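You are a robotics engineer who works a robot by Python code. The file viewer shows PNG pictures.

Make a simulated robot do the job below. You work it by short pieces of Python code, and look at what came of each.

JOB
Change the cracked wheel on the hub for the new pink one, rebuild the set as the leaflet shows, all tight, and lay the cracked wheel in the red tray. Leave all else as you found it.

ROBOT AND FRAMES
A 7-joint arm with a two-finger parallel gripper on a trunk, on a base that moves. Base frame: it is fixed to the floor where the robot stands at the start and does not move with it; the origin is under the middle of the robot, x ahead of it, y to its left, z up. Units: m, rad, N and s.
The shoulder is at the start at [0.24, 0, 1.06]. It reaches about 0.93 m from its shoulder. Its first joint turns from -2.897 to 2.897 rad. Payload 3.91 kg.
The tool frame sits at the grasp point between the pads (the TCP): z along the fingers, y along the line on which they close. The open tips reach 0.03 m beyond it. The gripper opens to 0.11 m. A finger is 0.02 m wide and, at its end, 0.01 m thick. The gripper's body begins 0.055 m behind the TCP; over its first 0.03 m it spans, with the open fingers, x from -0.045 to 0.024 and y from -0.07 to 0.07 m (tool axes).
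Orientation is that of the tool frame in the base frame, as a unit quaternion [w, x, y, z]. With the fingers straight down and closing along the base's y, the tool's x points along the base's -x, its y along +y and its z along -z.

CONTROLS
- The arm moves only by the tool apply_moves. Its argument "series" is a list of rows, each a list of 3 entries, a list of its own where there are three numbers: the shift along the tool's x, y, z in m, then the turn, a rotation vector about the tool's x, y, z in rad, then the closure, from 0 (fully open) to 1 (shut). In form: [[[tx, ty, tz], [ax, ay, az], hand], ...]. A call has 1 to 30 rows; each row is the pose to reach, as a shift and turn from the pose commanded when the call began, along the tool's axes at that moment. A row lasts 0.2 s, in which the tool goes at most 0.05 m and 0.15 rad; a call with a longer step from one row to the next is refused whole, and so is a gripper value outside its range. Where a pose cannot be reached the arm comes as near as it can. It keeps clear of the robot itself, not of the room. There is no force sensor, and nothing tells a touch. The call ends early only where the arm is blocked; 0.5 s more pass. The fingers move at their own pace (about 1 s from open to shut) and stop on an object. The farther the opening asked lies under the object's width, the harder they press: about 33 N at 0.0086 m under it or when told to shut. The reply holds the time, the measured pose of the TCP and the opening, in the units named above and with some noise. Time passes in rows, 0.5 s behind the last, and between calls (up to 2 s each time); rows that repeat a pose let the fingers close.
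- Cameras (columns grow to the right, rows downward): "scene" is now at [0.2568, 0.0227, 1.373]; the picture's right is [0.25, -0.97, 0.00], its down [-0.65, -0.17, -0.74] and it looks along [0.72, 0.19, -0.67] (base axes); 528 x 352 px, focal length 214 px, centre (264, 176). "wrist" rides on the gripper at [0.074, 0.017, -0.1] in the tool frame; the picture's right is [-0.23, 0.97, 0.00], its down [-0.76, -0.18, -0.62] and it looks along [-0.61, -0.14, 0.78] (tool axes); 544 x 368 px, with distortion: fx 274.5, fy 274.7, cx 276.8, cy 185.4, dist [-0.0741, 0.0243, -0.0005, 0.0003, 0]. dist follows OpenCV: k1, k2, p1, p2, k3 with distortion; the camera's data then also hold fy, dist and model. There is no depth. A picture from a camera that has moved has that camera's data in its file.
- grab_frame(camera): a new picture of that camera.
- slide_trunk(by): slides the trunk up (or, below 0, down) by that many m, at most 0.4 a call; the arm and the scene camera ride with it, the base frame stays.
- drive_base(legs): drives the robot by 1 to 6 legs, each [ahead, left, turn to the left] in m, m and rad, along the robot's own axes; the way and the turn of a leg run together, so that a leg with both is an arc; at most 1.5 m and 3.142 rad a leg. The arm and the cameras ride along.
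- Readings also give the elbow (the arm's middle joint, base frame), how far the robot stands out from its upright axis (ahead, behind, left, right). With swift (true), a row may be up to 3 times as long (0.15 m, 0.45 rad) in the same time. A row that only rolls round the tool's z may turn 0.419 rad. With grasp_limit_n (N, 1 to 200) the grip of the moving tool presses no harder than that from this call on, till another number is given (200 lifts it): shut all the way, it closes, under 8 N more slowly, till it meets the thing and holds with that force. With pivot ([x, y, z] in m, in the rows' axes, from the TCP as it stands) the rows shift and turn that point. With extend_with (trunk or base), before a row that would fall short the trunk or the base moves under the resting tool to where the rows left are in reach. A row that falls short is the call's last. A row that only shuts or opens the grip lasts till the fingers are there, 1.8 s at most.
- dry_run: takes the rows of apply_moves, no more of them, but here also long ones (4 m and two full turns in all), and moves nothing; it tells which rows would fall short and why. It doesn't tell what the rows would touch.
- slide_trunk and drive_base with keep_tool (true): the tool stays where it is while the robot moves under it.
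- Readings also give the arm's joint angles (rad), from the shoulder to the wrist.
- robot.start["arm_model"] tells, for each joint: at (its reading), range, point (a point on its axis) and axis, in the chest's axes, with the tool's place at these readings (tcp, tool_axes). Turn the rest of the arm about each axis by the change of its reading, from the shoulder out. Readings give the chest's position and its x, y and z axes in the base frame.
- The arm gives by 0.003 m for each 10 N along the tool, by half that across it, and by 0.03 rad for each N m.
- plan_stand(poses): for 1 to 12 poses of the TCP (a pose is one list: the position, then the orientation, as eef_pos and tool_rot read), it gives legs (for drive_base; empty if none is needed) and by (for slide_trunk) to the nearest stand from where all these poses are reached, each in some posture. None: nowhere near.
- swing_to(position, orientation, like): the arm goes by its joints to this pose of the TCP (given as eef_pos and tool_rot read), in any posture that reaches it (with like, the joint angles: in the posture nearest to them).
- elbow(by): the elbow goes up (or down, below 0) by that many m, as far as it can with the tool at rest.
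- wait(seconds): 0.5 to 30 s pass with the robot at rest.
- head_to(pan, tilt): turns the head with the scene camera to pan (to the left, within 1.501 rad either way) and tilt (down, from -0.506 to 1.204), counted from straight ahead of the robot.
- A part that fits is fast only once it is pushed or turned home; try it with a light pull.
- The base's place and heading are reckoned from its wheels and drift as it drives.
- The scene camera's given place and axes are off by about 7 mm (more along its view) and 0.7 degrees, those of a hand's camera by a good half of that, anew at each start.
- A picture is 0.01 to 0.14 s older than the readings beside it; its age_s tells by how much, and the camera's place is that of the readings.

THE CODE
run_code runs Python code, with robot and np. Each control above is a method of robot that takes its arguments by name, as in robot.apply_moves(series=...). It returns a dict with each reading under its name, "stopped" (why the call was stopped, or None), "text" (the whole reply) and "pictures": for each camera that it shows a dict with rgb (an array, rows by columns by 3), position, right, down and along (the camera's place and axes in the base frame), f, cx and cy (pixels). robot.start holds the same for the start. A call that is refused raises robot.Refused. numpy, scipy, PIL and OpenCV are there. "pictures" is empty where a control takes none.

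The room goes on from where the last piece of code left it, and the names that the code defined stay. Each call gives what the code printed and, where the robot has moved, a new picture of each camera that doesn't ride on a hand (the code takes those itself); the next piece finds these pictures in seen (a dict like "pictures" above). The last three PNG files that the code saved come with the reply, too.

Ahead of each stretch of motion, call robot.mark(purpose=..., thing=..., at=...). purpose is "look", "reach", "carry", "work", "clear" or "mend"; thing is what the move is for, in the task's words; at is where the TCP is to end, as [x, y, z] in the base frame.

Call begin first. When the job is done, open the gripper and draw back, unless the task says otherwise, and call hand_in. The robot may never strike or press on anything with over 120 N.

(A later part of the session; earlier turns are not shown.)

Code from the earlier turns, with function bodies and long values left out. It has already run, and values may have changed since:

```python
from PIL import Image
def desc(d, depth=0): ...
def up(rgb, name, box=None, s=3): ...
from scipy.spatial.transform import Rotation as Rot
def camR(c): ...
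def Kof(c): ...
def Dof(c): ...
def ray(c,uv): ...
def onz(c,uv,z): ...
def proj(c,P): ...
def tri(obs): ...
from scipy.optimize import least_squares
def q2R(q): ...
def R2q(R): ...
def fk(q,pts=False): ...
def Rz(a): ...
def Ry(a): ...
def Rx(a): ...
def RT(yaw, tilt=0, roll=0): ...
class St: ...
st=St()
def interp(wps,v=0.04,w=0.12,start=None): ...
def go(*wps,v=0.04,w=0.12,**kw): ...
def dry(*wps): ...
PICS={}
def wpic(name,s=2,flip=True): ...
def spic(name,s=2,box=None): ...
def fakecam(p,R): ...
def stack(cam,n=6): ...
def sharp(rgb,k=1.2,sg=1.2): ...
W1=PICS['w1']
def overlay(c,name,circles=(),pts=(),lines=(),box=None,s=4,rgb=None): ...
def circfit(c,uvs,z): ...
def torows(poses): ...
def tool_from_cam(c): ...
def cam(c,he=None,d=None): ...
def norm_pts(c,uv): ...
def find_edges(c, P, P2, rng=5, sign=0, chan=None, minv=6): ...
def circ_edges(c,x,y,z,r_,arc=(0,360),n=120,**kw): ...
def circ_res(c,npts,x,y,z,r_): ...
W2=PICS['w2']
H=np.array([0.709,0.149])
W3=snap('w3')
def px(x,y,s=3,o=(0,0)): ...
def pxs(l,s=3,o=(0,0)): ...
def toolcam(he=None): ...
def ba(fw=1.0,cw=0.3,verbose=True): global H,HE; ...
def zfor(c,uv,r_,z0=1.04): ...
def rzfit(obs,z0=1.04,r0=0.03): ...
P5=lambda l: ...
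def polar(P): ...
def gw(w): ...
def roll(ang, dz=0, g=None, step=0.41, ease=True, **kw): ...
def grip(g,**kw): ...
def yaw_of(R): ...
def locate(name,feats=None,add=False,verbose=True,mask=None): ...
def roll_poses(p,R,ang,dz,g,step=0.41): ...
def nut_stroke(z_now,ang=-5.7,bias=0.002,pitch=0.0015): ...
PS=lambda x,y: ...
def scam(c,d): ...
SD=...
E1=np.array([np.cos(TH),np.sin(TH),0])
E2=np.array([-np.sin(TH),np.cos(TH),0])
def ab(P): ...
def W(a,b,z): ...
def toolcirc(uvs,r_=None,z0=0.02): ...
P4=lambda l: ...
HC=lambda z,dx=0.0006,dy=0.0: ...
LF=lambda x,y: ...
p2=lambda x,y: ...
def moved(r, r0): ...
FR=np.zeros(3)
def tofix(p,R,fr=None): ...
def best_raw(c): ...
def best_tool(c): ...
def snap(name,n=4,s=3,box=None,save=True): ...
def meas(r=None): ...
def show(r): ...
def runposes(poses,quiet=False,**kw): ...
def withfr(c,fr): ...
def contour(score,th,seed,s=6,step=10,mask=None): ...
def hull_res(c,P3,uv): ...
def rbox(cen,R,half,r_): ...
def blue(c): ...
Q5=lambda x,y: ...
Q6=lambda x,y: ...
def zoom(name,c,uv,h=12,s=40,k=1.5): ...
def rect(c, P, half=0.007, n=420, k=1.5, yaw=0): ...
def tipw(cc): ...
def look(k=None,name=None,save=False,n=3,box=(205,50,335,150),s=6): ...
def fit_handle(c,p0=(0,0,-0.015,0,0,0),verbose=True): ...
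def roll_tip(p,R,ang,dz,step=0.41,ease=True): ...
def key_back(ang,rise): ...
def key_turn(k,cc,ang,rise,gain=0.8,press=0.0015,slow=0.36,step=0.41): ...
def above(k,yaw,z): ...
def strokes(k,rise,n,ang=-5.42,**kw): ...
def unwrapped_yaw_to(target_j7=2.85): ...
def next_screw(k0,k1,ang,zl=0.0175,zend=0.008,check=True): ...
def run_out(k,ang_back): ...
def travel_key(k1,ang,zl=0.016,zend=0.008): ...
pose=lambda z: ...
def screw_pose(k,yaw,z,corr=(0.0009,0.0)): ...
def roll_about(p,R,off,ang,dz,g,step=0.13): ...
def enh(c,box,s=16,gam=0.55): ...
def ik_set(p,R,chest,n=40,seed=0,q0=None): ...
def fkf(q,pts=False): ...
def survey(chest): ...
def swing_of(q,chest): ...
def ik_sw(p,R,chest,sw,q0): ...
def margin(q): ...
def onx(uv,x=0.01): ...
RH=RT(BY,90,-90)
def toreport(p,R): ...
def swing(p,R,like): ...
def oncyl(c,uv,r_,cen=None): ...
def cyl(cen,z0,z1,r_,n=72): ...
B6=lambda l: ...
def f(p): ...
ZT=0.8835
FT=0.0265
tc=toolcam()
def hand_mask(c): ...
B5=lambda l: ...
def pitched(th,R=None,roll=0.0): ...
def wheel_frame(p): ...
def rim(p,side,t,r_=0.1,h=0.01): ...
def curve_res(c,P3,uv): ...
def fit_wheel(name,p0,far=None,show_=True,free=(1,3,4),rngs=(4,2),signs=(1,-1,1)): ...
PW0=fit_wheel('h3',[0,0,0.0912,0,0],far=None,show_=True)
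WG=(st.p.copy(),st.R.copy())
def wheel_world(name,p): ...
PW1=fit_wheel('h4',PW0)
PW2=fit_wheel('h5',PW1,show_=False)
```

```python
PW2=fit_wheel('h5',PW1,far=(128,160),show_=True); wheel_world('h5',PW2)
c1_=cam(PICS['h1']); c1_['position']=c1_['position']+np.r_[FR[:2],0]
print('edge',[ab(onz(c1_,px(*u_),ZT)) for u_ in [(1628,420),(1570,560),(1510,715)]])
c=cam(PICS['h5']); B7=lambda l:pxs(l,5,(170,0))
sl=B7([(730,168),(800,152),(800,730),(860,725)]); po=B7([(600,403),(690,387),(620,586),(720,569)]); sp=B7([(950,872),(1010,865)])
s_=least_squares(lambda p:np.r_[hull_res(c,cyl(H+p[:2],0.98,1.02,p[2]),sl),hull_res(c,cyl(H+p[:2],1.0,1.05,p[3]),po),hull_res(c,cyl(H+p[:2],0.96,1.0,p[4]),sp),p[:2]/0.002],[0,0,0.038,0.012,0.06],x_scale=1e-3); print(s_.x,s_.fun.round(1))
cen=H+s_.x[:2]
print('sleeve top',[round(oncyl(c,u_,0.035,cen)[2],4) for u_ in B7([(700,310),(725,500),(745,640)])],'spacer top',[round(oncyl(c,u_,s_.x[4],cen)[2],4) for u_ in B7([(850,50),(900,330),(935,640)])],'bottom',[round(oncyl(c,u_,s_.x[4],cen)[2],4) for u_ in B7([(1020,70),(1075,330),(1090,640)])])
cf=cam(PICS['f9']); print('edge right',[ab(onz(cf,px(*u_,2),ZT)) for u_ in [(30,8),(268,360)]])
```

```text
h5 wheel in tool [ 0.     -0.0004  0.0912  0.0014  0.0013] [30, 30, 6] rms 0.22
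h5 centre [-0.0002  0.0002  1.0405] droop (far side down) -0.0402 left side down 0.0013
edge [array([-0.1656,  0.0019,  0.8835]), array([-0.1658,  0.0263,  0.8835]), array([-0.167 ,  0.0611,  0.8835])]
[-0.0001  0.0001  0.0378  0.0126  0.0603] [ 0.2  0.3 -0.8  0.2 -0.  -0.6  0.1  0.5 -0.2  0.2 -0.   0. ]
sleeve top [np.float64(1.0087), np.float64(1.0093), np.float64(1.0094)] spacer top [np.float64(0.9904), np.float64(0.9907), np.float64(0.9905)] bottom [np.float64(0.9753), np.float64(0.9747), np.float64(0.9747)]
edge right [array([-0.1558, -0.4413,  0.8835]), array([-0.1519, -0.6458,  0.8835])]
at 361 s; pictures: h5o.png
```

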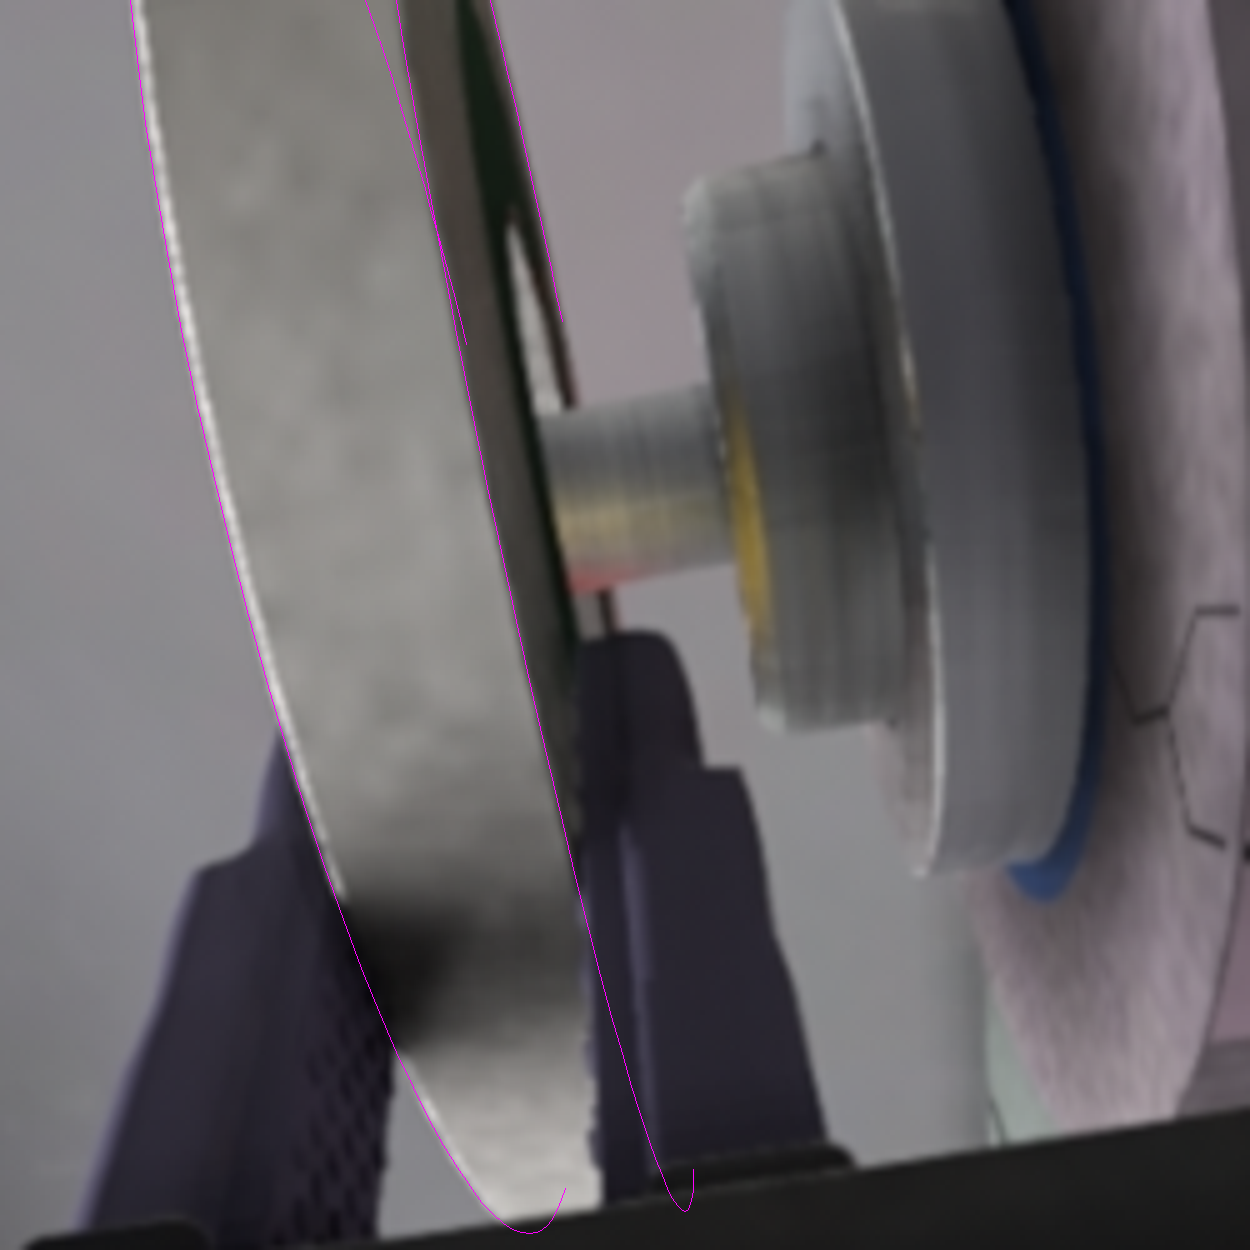

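```python
RL=pitched(0.002); PR=W(-0.1312,-0.2605,0)
wps=[(W(-0.0915,0,1.06),RL,1.0,0.012),(W(-0.0915,0,1.092),RL,1.0,0.016),(W(-0.095,-0.05,1.097),RL,1.0,0.025),(W(-0.115,-0.19,1.085),RL,1.0,0.035),(W(-0.128,-0.255,1.03),RL,1.0,0.03),(PR+[0,0,0.97],RL,1.0,0.025),(PR+[0,0,0.935],RL,1.0,0.012)]
r=dry(*wps)
if 'every row' in r['text']:
    r=go(*wps); c=snap('h6',n=6,s=3); P_=fit_wheel('h6',PW2,far=(128,160),show_=False); print(P_); wheel_world('h6',P_)
```

```text
every row is in reach
t 366.3 pos [ 0.6288 -0.1298  0.9364] err_mm [-0.1  0.1  1.4] rot err [ 0.003  0.001 -0.001] w 0.0201 stop None q [1.492, 1.37, -2.091, 2.122, -0.909, -0.653, 0.543]
[ 0.     -0.0002  0.0912  0.0019 -0.0027]
h6 centre [-0.0407 -0.2607  0.9365] droop (far side down) 0.0007 left side down 0.0007
at 366 s; pictures: scene, h6.png
```

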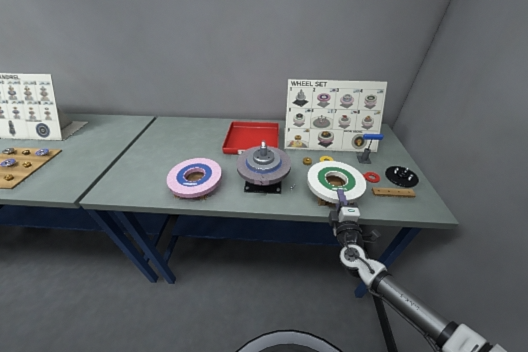

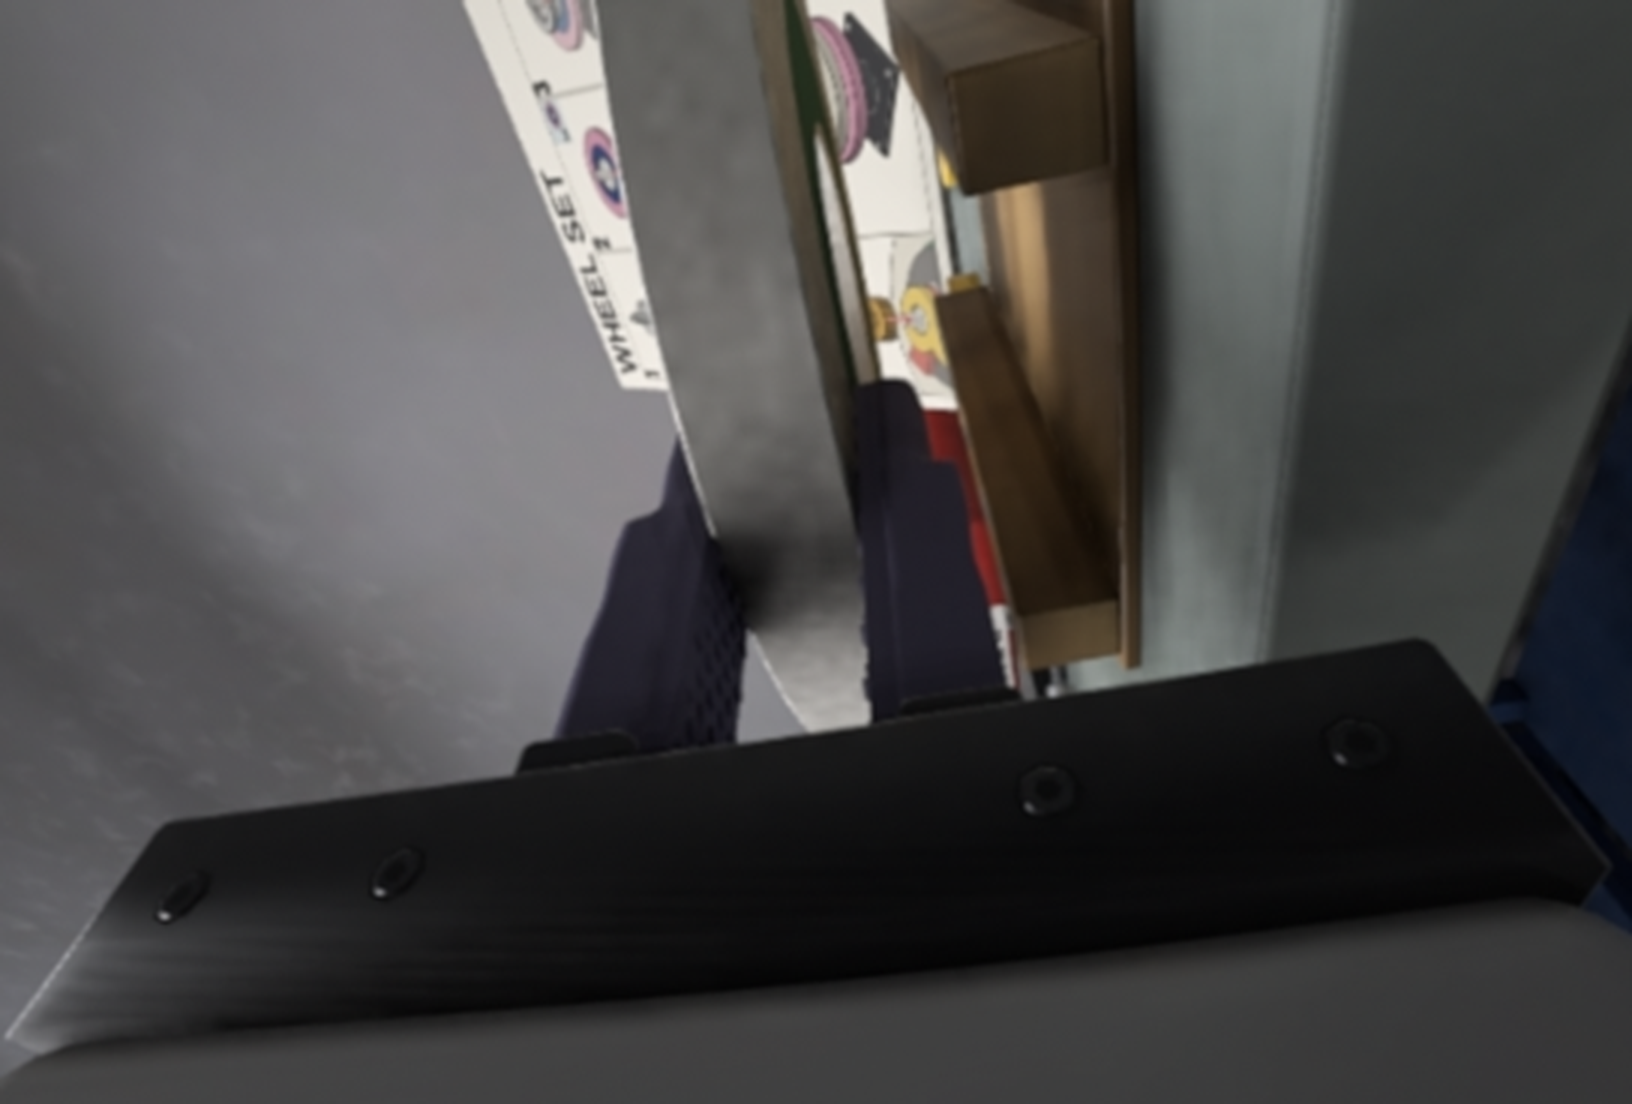

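```python
def onplane(c,uv,n,P0):
    o,d=ray(c,uv); return o+d*((np.array(P0)-o)@n)/(d@n)
c=cam(PICS['h6'])
print([ab(onplane(c,px(*u_),E2,W(0,b_,0))) for u_,b_ in [((965,195),-0.299),((1109,165),-0.299),((948,72),-0.315),((1013,616),-0.222),((1115,600),-0.222),((936,296),-0.222)]])
print([ab(onz(c,px(*u_),ZT)) for u_ in [(1340,10),(1272,640)]])
```

```text
[array([-0.1124, -0.299 ,  0.9037]), array([-0.1132, -0.299 ,  0.8841]), array([-0.1148, -0.315 ,  0.904 ]), array([-0.1157, -0.222 ,  0.9049]), array([-0.116 , -0.222 ,  0.8858]), array([ 0.0511, -0.222 ,  0.9032])]
[array([-0.1697, -0.3213,  0.8835]), array([-0.1713, -0.2651,  0.8835])]
at 366 s; pictures: none, as the robot has not moved
```

```python
PR=W(-0.136,-0.2605,0)
r=go((PR+[0,0,0.919],RL,1.0,0.006),(PR+[0,0,0.9122],RL,1.0,0.0025))
c=snap('h7',n=4,save=False); wheel_world('h7',PW2)
r=grip(gw(0.026))
c=snap('h8',n=4,s=2); WREST=(st.p.copy(),st.R.copy())
```

```text
t 367.8 pos [ 0.625  -0.1308  0.9133] err_mm [ 0.8 -0.1  1.1] rot err [ 0.    -0.006 -0.004] w 0.0198 stop None q [1.51, 1.316, -2.122, 2.089, -0.995, -0.642, 0.565]
h7 centre [-0.0448 -0.2611  0.9152] droop (far side down) -0.0059 left side down 0.0006
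t 369.6 pos [ 0.6242 -0.1303  0.9113] err_mm [ 0.   0.4 -0.9] rot err [ 0.    -0.002 -0.   ] w 0.0259 stop None q [1.508, 1.311, -2.124, 2.082, -1.0, -0.637, 0.569]
at 370 s; pictures: scene, h8.png
```

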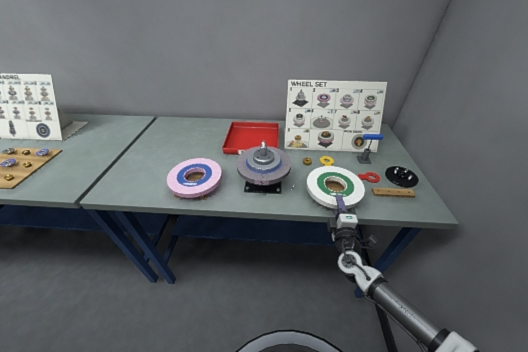

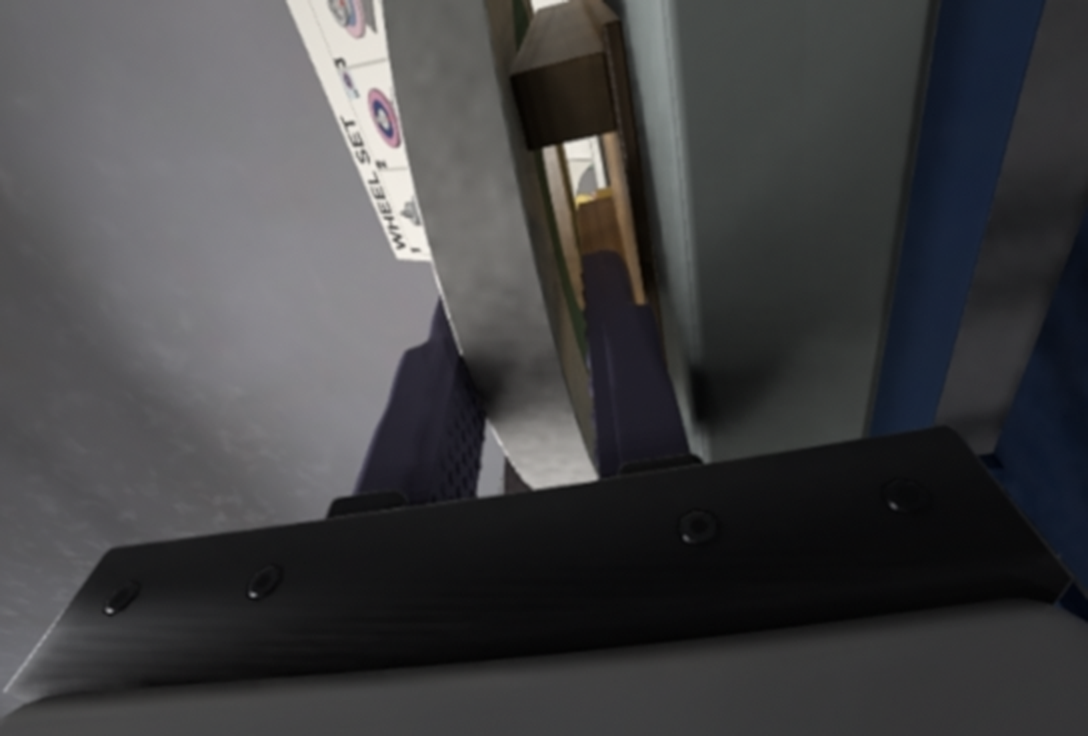

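```python
robot.mark(purpose='reach',thing='cracked wheel with the spacer, by its rim',at=W(-0.0915,0,0.9655).tolist())
wps=[(W(-0.139,-0.2605,0.9145),RH,None,0.004),(W(-0.18,-0.2605,0.915),RH,None,0.014),(W(-0.183,-0.23,0.945),RH,gw(0.03),0.025),(W(-0.165,-0.08,0.9655),RH,gw(0.034),0.04),(W(-0.15,-0.01,0.9655),RH,gw(0.034),0.03),(W(-0.135,0,0.9655),RH,gw(0.034),0.015)]
r=dry(*wps)
if 'every row' in r['text']:
    r=go(*wps); c=snap('c1',n=6,s=3); c=cam(c)
```

```text
every row is in reach
t 372.9 pos [0.5782 0.1253 0.9665] err_mm [-0.2 -0.4  1. ] rot err [-0.002 -0.    -0.005] w 0.0339 stop None q [0.951, 1.096, -2.009, 2.318, -0.623, -1.288, -0.037]
at 373 s; pictures: scene, c1.png
```

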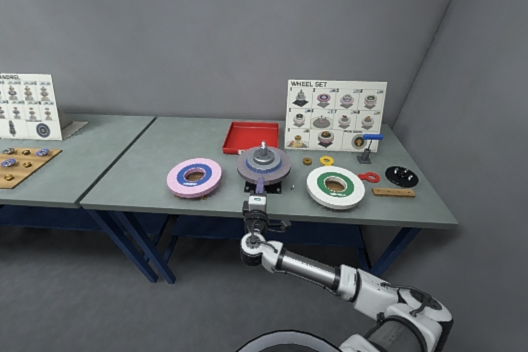

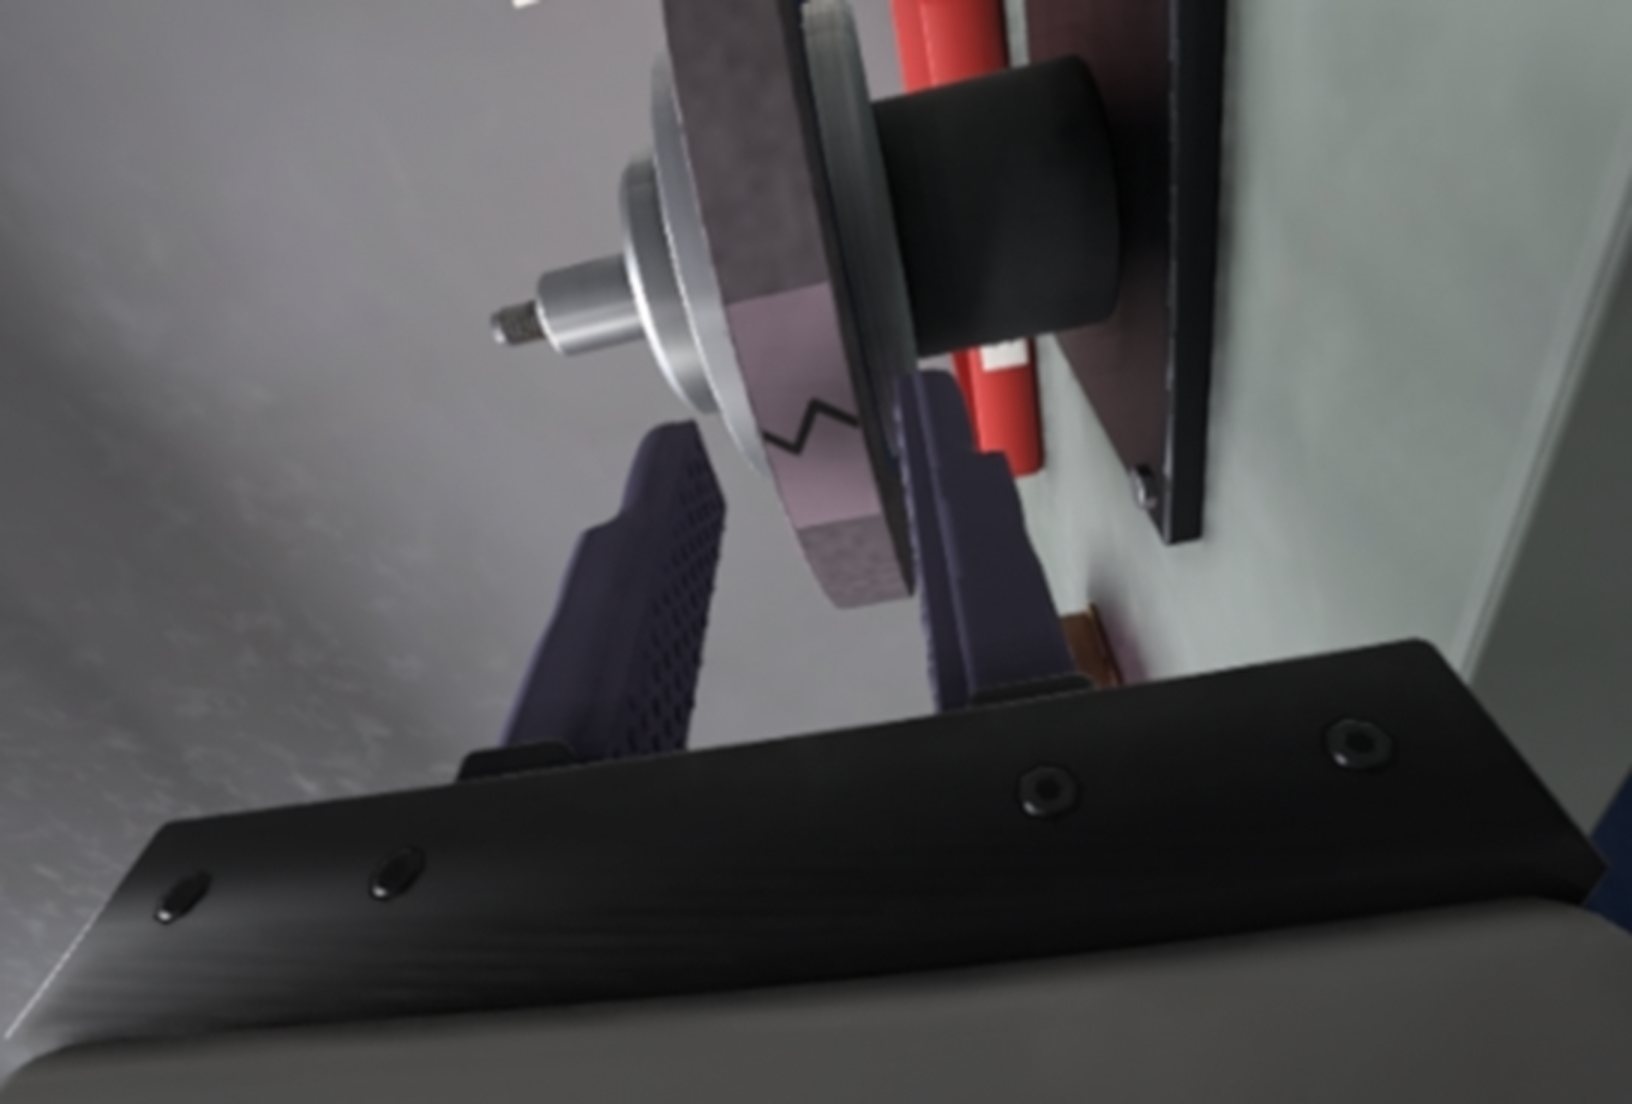

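```python
for nm,l in [('top',[(664,20),(712,230),(760,430),(800,535)]),('bot',[(780,20),(825,270),(875,500)])]:
    print(nm,[round(oncyl(c,px(*u_),0.1)[2]-c['tp'][2],4) for u_ in l])
mid=np.mean([oncyl(c,px(*u_),0.1)[2] for u_ in [(664,20),(712,230),(760,430),(780,20),(825,270),(875,500)]]); dz=mid-c['tp'][2]; print(mid,dz)
ZC=st.p[2]+dz
r=go((W(-0.10,0,ZC),RH,gw(0.028),0.012),(W(-0.0905,0,ZC),RH,None,0.005),quiet=True)
r=grip(1.0)
c=snap('c2',n=8,s=2); CG=(st.p.copy(),st.R.copy()); print(ab(cam(c)['tp']))
```

```text
top [np.float64(0.0092), np.float64(0.0079), np.float64(0.0088), np.float64(0.0081)]
bot [np.float64(-0.01), np.float64(-0.0094), np.float64(-0.009)]
0.9656748290528356 -0.0004089333581510646
t 375.2 pos [0.621  0.1348 0.9649] err_mm [-1.1  1.1 -0.2] rot err [ 0.    -0.002 -0.002] w 0.02 stop None q [0.88, 1.108, -1.923, 2.197, -0.569, -1.222, -0.012]
[-0.0906  0.0004  0.9655]
at 375 s; pictures: scene, c2.png
```

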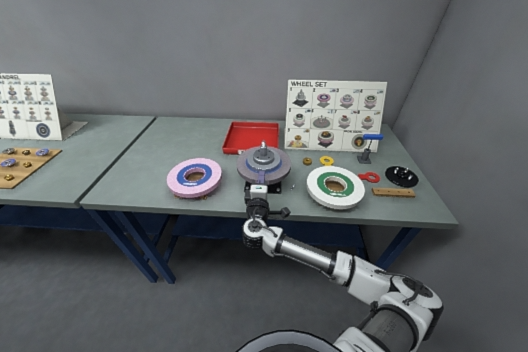

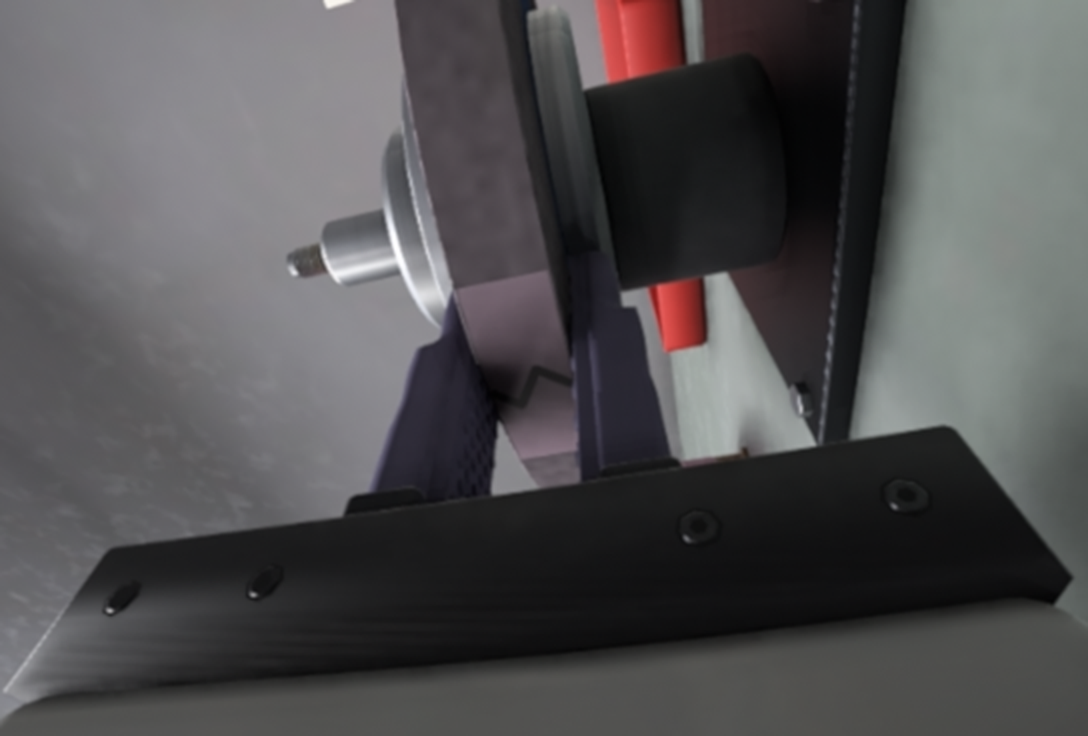

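```python
def hstate(r=None):
    p,R=meas(r); return ab(p),R[2,2],-R[2,0]   # place, pitch up, left side up
robot.mark(purpose='carry',thing='cracked wheel and spacer off the hub, to the bench edge',at=W(-0.215,0.48,0.894).tolist())
r=go((CG[0]+[0,0,0.002],pitched(0.024),1.0),(CG[0]+[0,0,0.0045],pitched(0.047),1.0),(CG[0]+[0,0,0.007],pitched(0.048),1.0)); print(hstate())
c=snap('c3',n=6,box=(170,0,450,250),s=4)
```

```text
t 376.4 pos [0.6222 0.135  0.9666] err_mm [ 0.1  1.3 -5.5] rot err [-0.008  0.039 -0.004] w 0.0202 stop None q [0.88, 1.107, -1.92, 2.201, -0.576, -1.223, -0.016]
(array([-0.0902,  0.0013,  0.9666]), np.float64(0.007969785231891846), np.float64(-0.000704157731331867))
at 376 s; pictures: scene, c3.png
```

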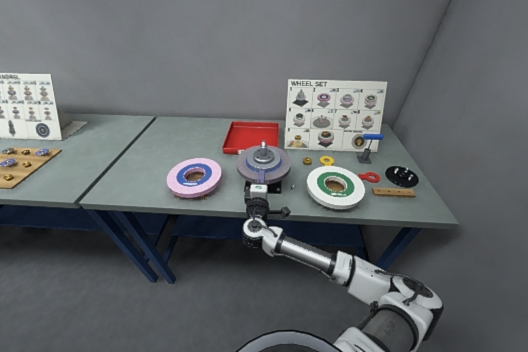

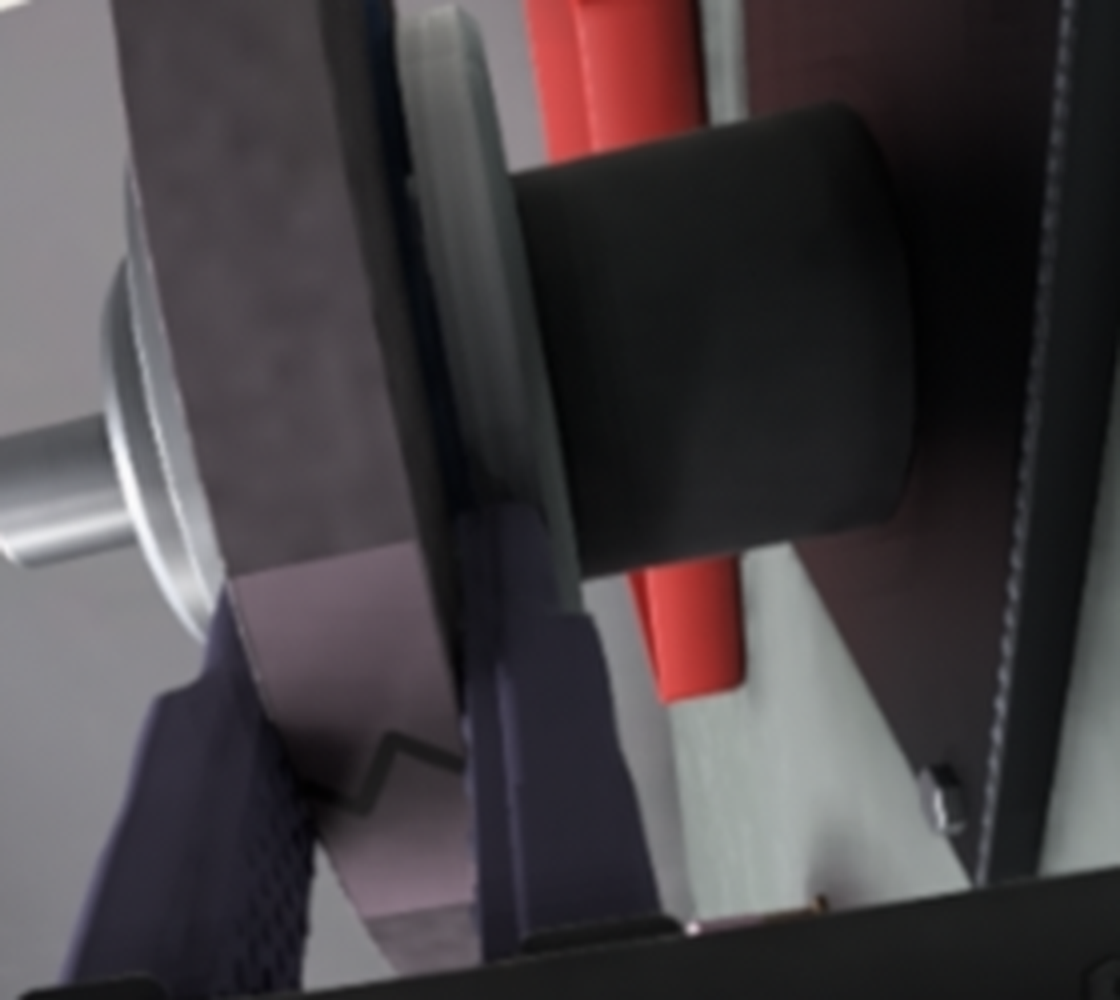

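```python
r=go((CG[0]+[0,0,0.018],pitched(0.042),1.0,0.003)); print(hstate())
c=snap('c4',n=6,box=(170,0,450,250),s=4)
```

```text
t 377.4 pos [0.6218 0.1337 0.9789] err_mm [-0.3 -0.  -4.2] rot err [-0.004  0.042  0.004] w 0.0202 stop None q [0.881, 1.122, -1.895, 2.222, -0.536, -1.222, -0.035]
(array([-0.0908,  0.    ,  0.9789]), np.float64(0.00036782197416451723), np.float64(0.0039820726768244885))
at 377 s; pictures: scene, c4.png
```

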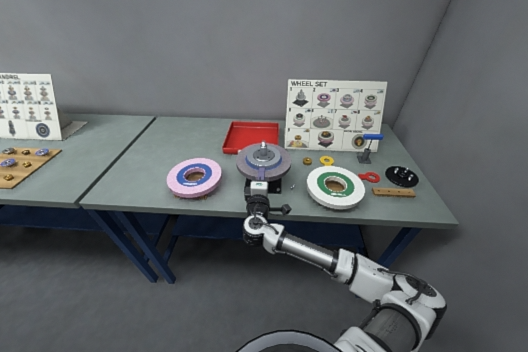

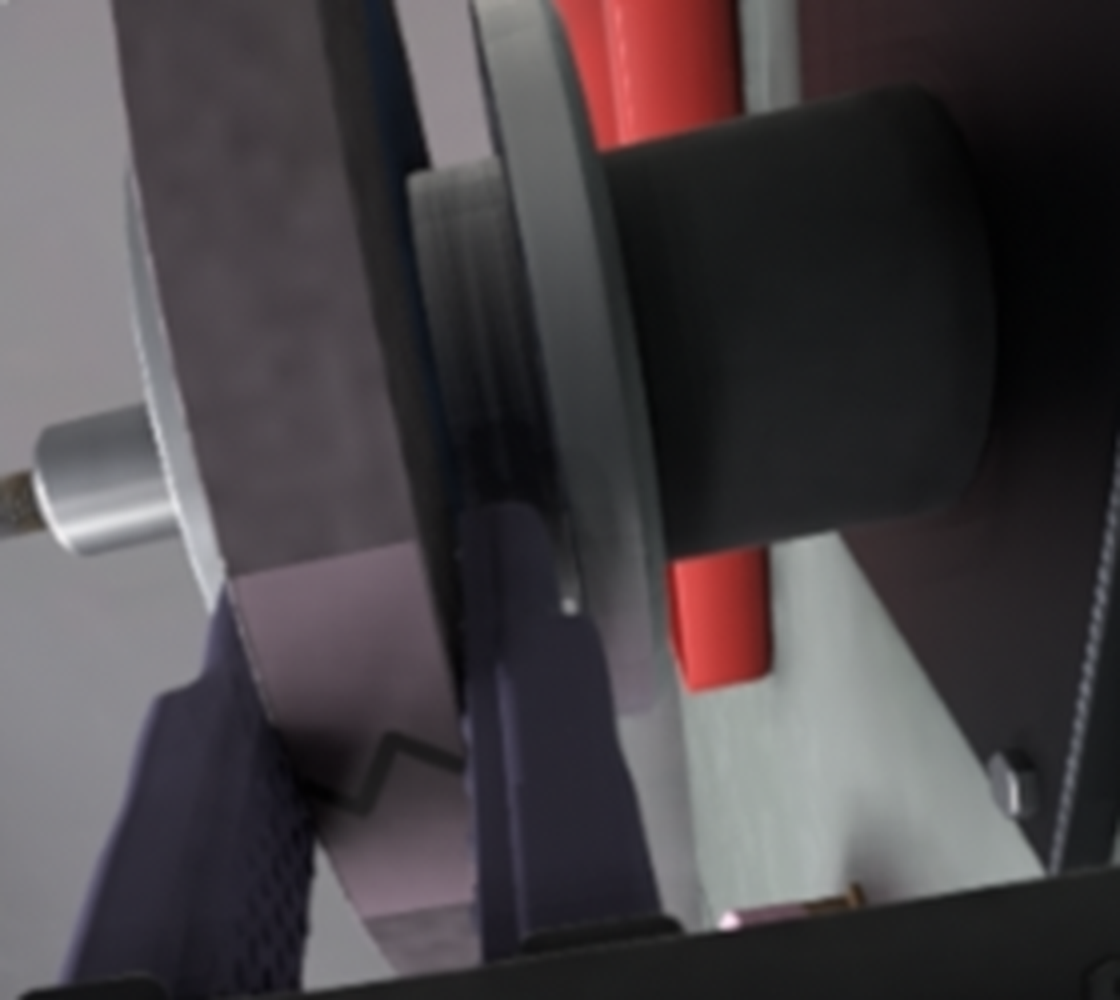

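```python
r=go((CG[0]+[0,0,0.040],None,1.0,0.004)); s0=hstate(); print(s0)
if abs(s0[1])<0.015 and s0[0][2]-st.p[2]>-0.007:
    r=go((CG[0]+[0,0,0.068],None,1.0,0.005)); print(hstate())
c=snap('c5',n=6,box=(170,0,450,250),s=4)
```

```text
t 379.0 pos [0.6222 0.1342 1.0011] err_mm [ 0.1  0.5 -4. ] rot err [-0.004  0.044  0.002] w 0.0202 stop None q [0.869, 1.155, -1.848, 2.253, -0.473, -1.246, -0.059]
(array([-0.0904,  0.0005,  1.0011]), np.float64(-0.001627508492435259), np.float64(0.004164742247841191))
t 380.8 pos [0.6215 0.1338 1.03  ] err_mm [-0.6  0.1 -3.1] rot err [-0.001  0.012 -0.002] w 0.0202 stop None q [0.857, 1.175, -1.792, 2.279, -0.443, -1.265, -0.091]
(array([-0.0911,  0.0002,  1.03  ]), np.float64(0.030230981657044964), np.float64(0.0013137819122025496))
at 381 s; pictures: scene, c5.png
```

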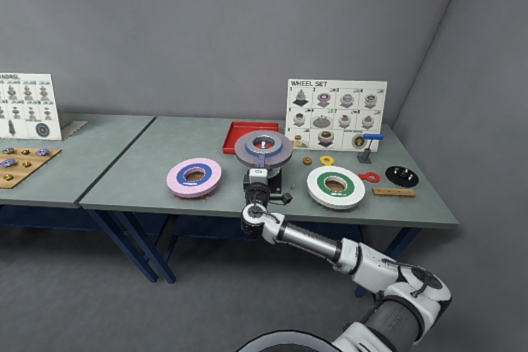

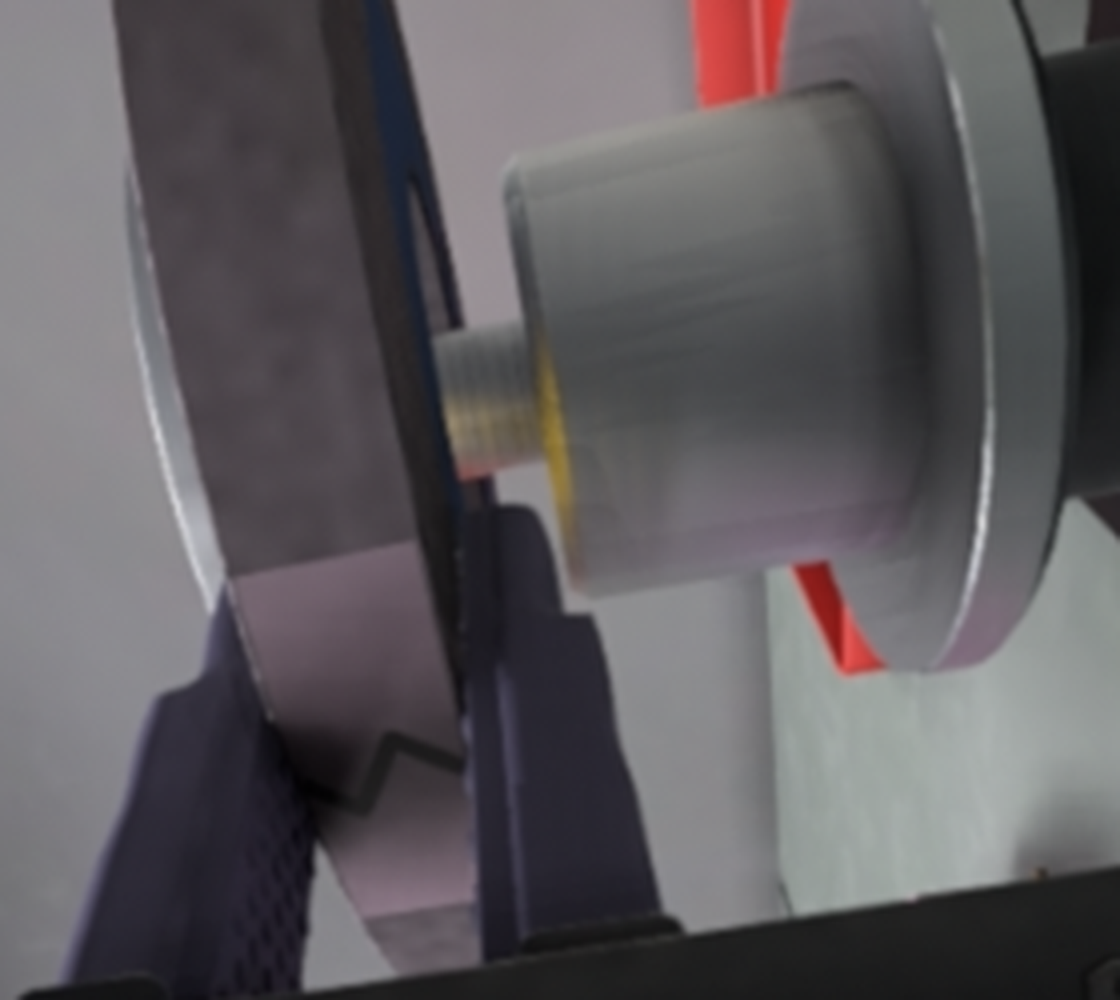

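```python
c1,c3,c2=cam(W1),cam(W3),cam(W2)
o1=pxs([(1254,210),(1275,105),(1320,20),(1280,310),(1420,384),(1560,345)]); o3=pxs([(958,660),(990,590),(1200,467),(1300,480),(1378,580)]); o2=pxs([(40,20),(200,86),(320,50)])
b1=pxs([(1344,205),(1380,100),(1450,313),(1560,275)])
s_=least_squares(lambda p:np.concatenate([circ_res(c,norm_pts(c,o),p[0],p[1],p[2],r_) for c,o,r_ in [(c1,o1,0.1),(c3,o3,0.1),(c1,b1,0.0658)]]),[0.63,0.40,0.925],x_scale=1e-3,loss='soft_l1'); print(s_.x,ab(s_.x),s_.fun.round(1)); PINK=s_.x.copy()
print([ab(onz(c3,px(*u_),ZT)) for u_ in [(1258,5),(1345,320),(1425,625)]],[ab(onz(c2,px(*u_),ZT)) for u_ in [(5,25),(520,335),(850,525),(1115,683)]])
RL=pitched(0.012); PK=W(-0.212,0.47,0)
wps=[(W(-0.0905,0,1.06),RL,1.0,0.012),(W(-0.0905,0,1.098),RL,1.0,0.016),(W(-0.095,0.05,1.10),RL,1.0,0.02),(W(-0.13,0.2,1.085),RL,1.0,0.03),(W(-0.195,0.42,1.02),RL,1.0,0.03),(PK+[0,0,0.97],RL,1.0,0.022),(PK+[0,0,0.925],RL,1.0,0.012)]
r=dry(*wps,(PK+[0,0,0.892],RL),(W(-0.26,0.47,0.892),RL))
```

```text
[0.6325 0.4001 0.9246] [-0.0325  0.2602  0.9246] [ 0.5  1.2  1.1 -0.8 -0.   0.3  1.1 -2.7  0.2 -0.3 -0.5 -0.5 -2.5  0.3
 -0.5]
[array([-0.1589,  0.0332,  0.8835]), array([-0.1582,  0.1659,  0.8835]), array([-0.1592,  0.3761,  0.8835])] [array([-0.159 ,  0.2923,  0.8835]), array([-0.16  ,  0.0716,  0.8835]), array([-0.1561, -0.1231,  0.8835]), array([-0.1548, -0.3405,  0.8835])]
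every row is in reach
at 381 s; pictures: scene
```

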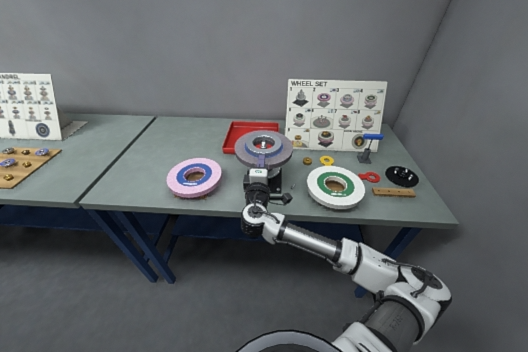

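```python
PK=W(-0.198,0.472,0)
wps=[(W(-0.0905,0,1.06),RL,1.0,0.012),(W(-0.0905,0,1.098),RL,1.0,0.016),(W(-0.095,0.05,1.10),RL,1.0,0.02),(W(-0.125,0.2,1.085),RL,1.0,0.03),(W(-0.185,0.42,1.02),RL,1.0,0.03),(PK+[0,0,0.97],RL,1.0,0.022),(PK+[0,0,0.925],RL,1.0,0.012)]
r=go(*wps); print(hstate()); c=snap('c6',n=6,s=3)
```

```text
t 389.0 pos [0.4317 0.5788 0.926 ] err_mm [0.1 0.1 1. ] rot err [-0.001  0.005  0.005] w 0.0202 stop None q [-0.675, 1.086, -1.538, 1.243, -0.459, -1.752, 0.124]
(array([-0.1979,  0.4721,  0.926 ]), np.float64(0.007063903264241611), np.float64(0.0003481430868086388))
at 389 s; pictures: scene, c6.png
```

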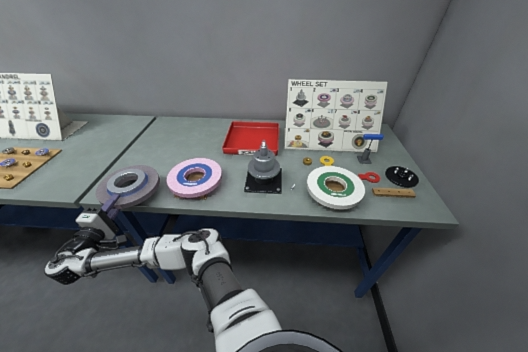

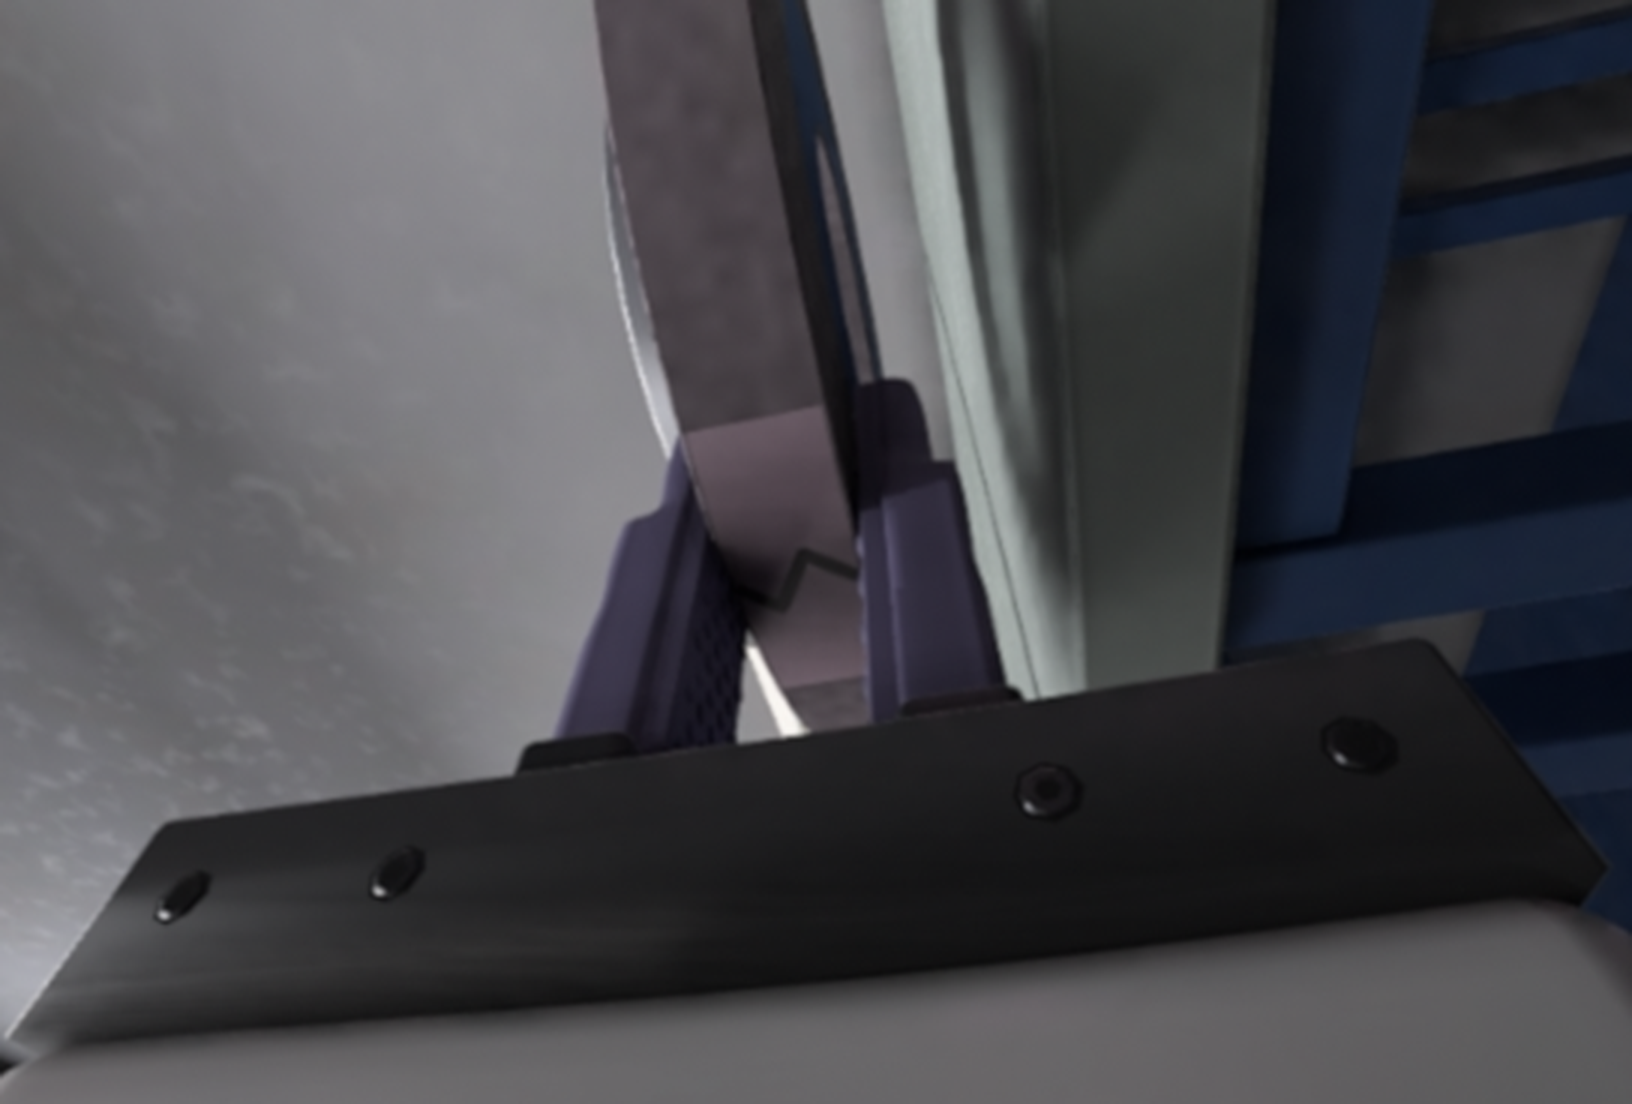

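```python
c=cam(PICS['c6'])
print([ab(onplane(c,px(*u_),E1,W(-0.159,0,0))) for u_ in [(1050,10),(1083,680),(1275,10),(1220,660)]],ab(c['tp']+FT*c['tR'][:,2]))
e=[ab(onz(c,px(*u_),ZT))[0] for u_ in [(1050,10),(1083,680)]]; print(e)
if min(e)>-0.168:
    r=go((PK+[0,0,0.900],pitched(0.008),1.0,0.007),(PK+[0,0,0.8915],pitched(0.004),1.0,0.003)); print(hstate())
    c=snap('c7',n=4,s=2)
```

```text
[array([-0.159 ,  0.416 ,  0.8769]), array([-0.159 ,  0.557 ,  0.8778]), array([-0.159 ,  0.4225,  0.8452]), array([-0.159 ,  0.5573,  0.845 ])] [-0.1707  0.4724  0.9261]
[np.float64(-0.19245466917485476), np.float64(-0.18901687323537042)]
at 389 s; pictures: none, as the robot has not moved
```

```python
c8=cam(PICS['h8']); c6_=cam(PICS['h6'])
print([ab(onplane(c8,px(*u_,2),E1,W(-0.156,0,0))) for u_ in [(672,10),(708,440),(934,10),(866,425)]])
print([ab(onplane(c6_,px(*u_),E1,W(-0.156,0,0))) for u_ in [(1340,10),(1272,640),(1628,325),(1492,695)]])
Image.fromarray(np.hstack([enh(PICS['c6'],(290,150,430,235),5,0.7),enh(PICS['h6'],(380,150,520,235),5,0.7)])).save('a.png')
S8=stack('scene',8); PICS['S8']=S8; cs=scam(S8,SD); cs['position']=cs['position']+np.r_[FR[:2],0]
overlay(cs,'b.png',lines=[np.array([W(-0.159,b_,ZT) for b_ in np.linspace(-0.64,0.62,30)])],circles=[(*PINK,0.1),(*(c['tp']+0.0905*c['tR'][:,2])[:2],c['tp'][2]+0.01,0.1)],box=(60,140,300,240),s=6)
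```

```text
[array([-0.156 , -0.3235,  0.8776]), array([-0.156 , -0.2468,  0.8775]), array([-0.156 , -0.3169,  0.8453]), array([-0.156 , -0.2438,  0.8454])]
[array([-0.156 , -0.3189,  0.8766]), array([-0.156 , -0.2483,  0.8756]), array([-0.156 , -0.2852,  0.8441]), array([-0.156 , -0.2296,  0.8431])]
distinct 8
at 389 s; pictures: a.png, b.png
```

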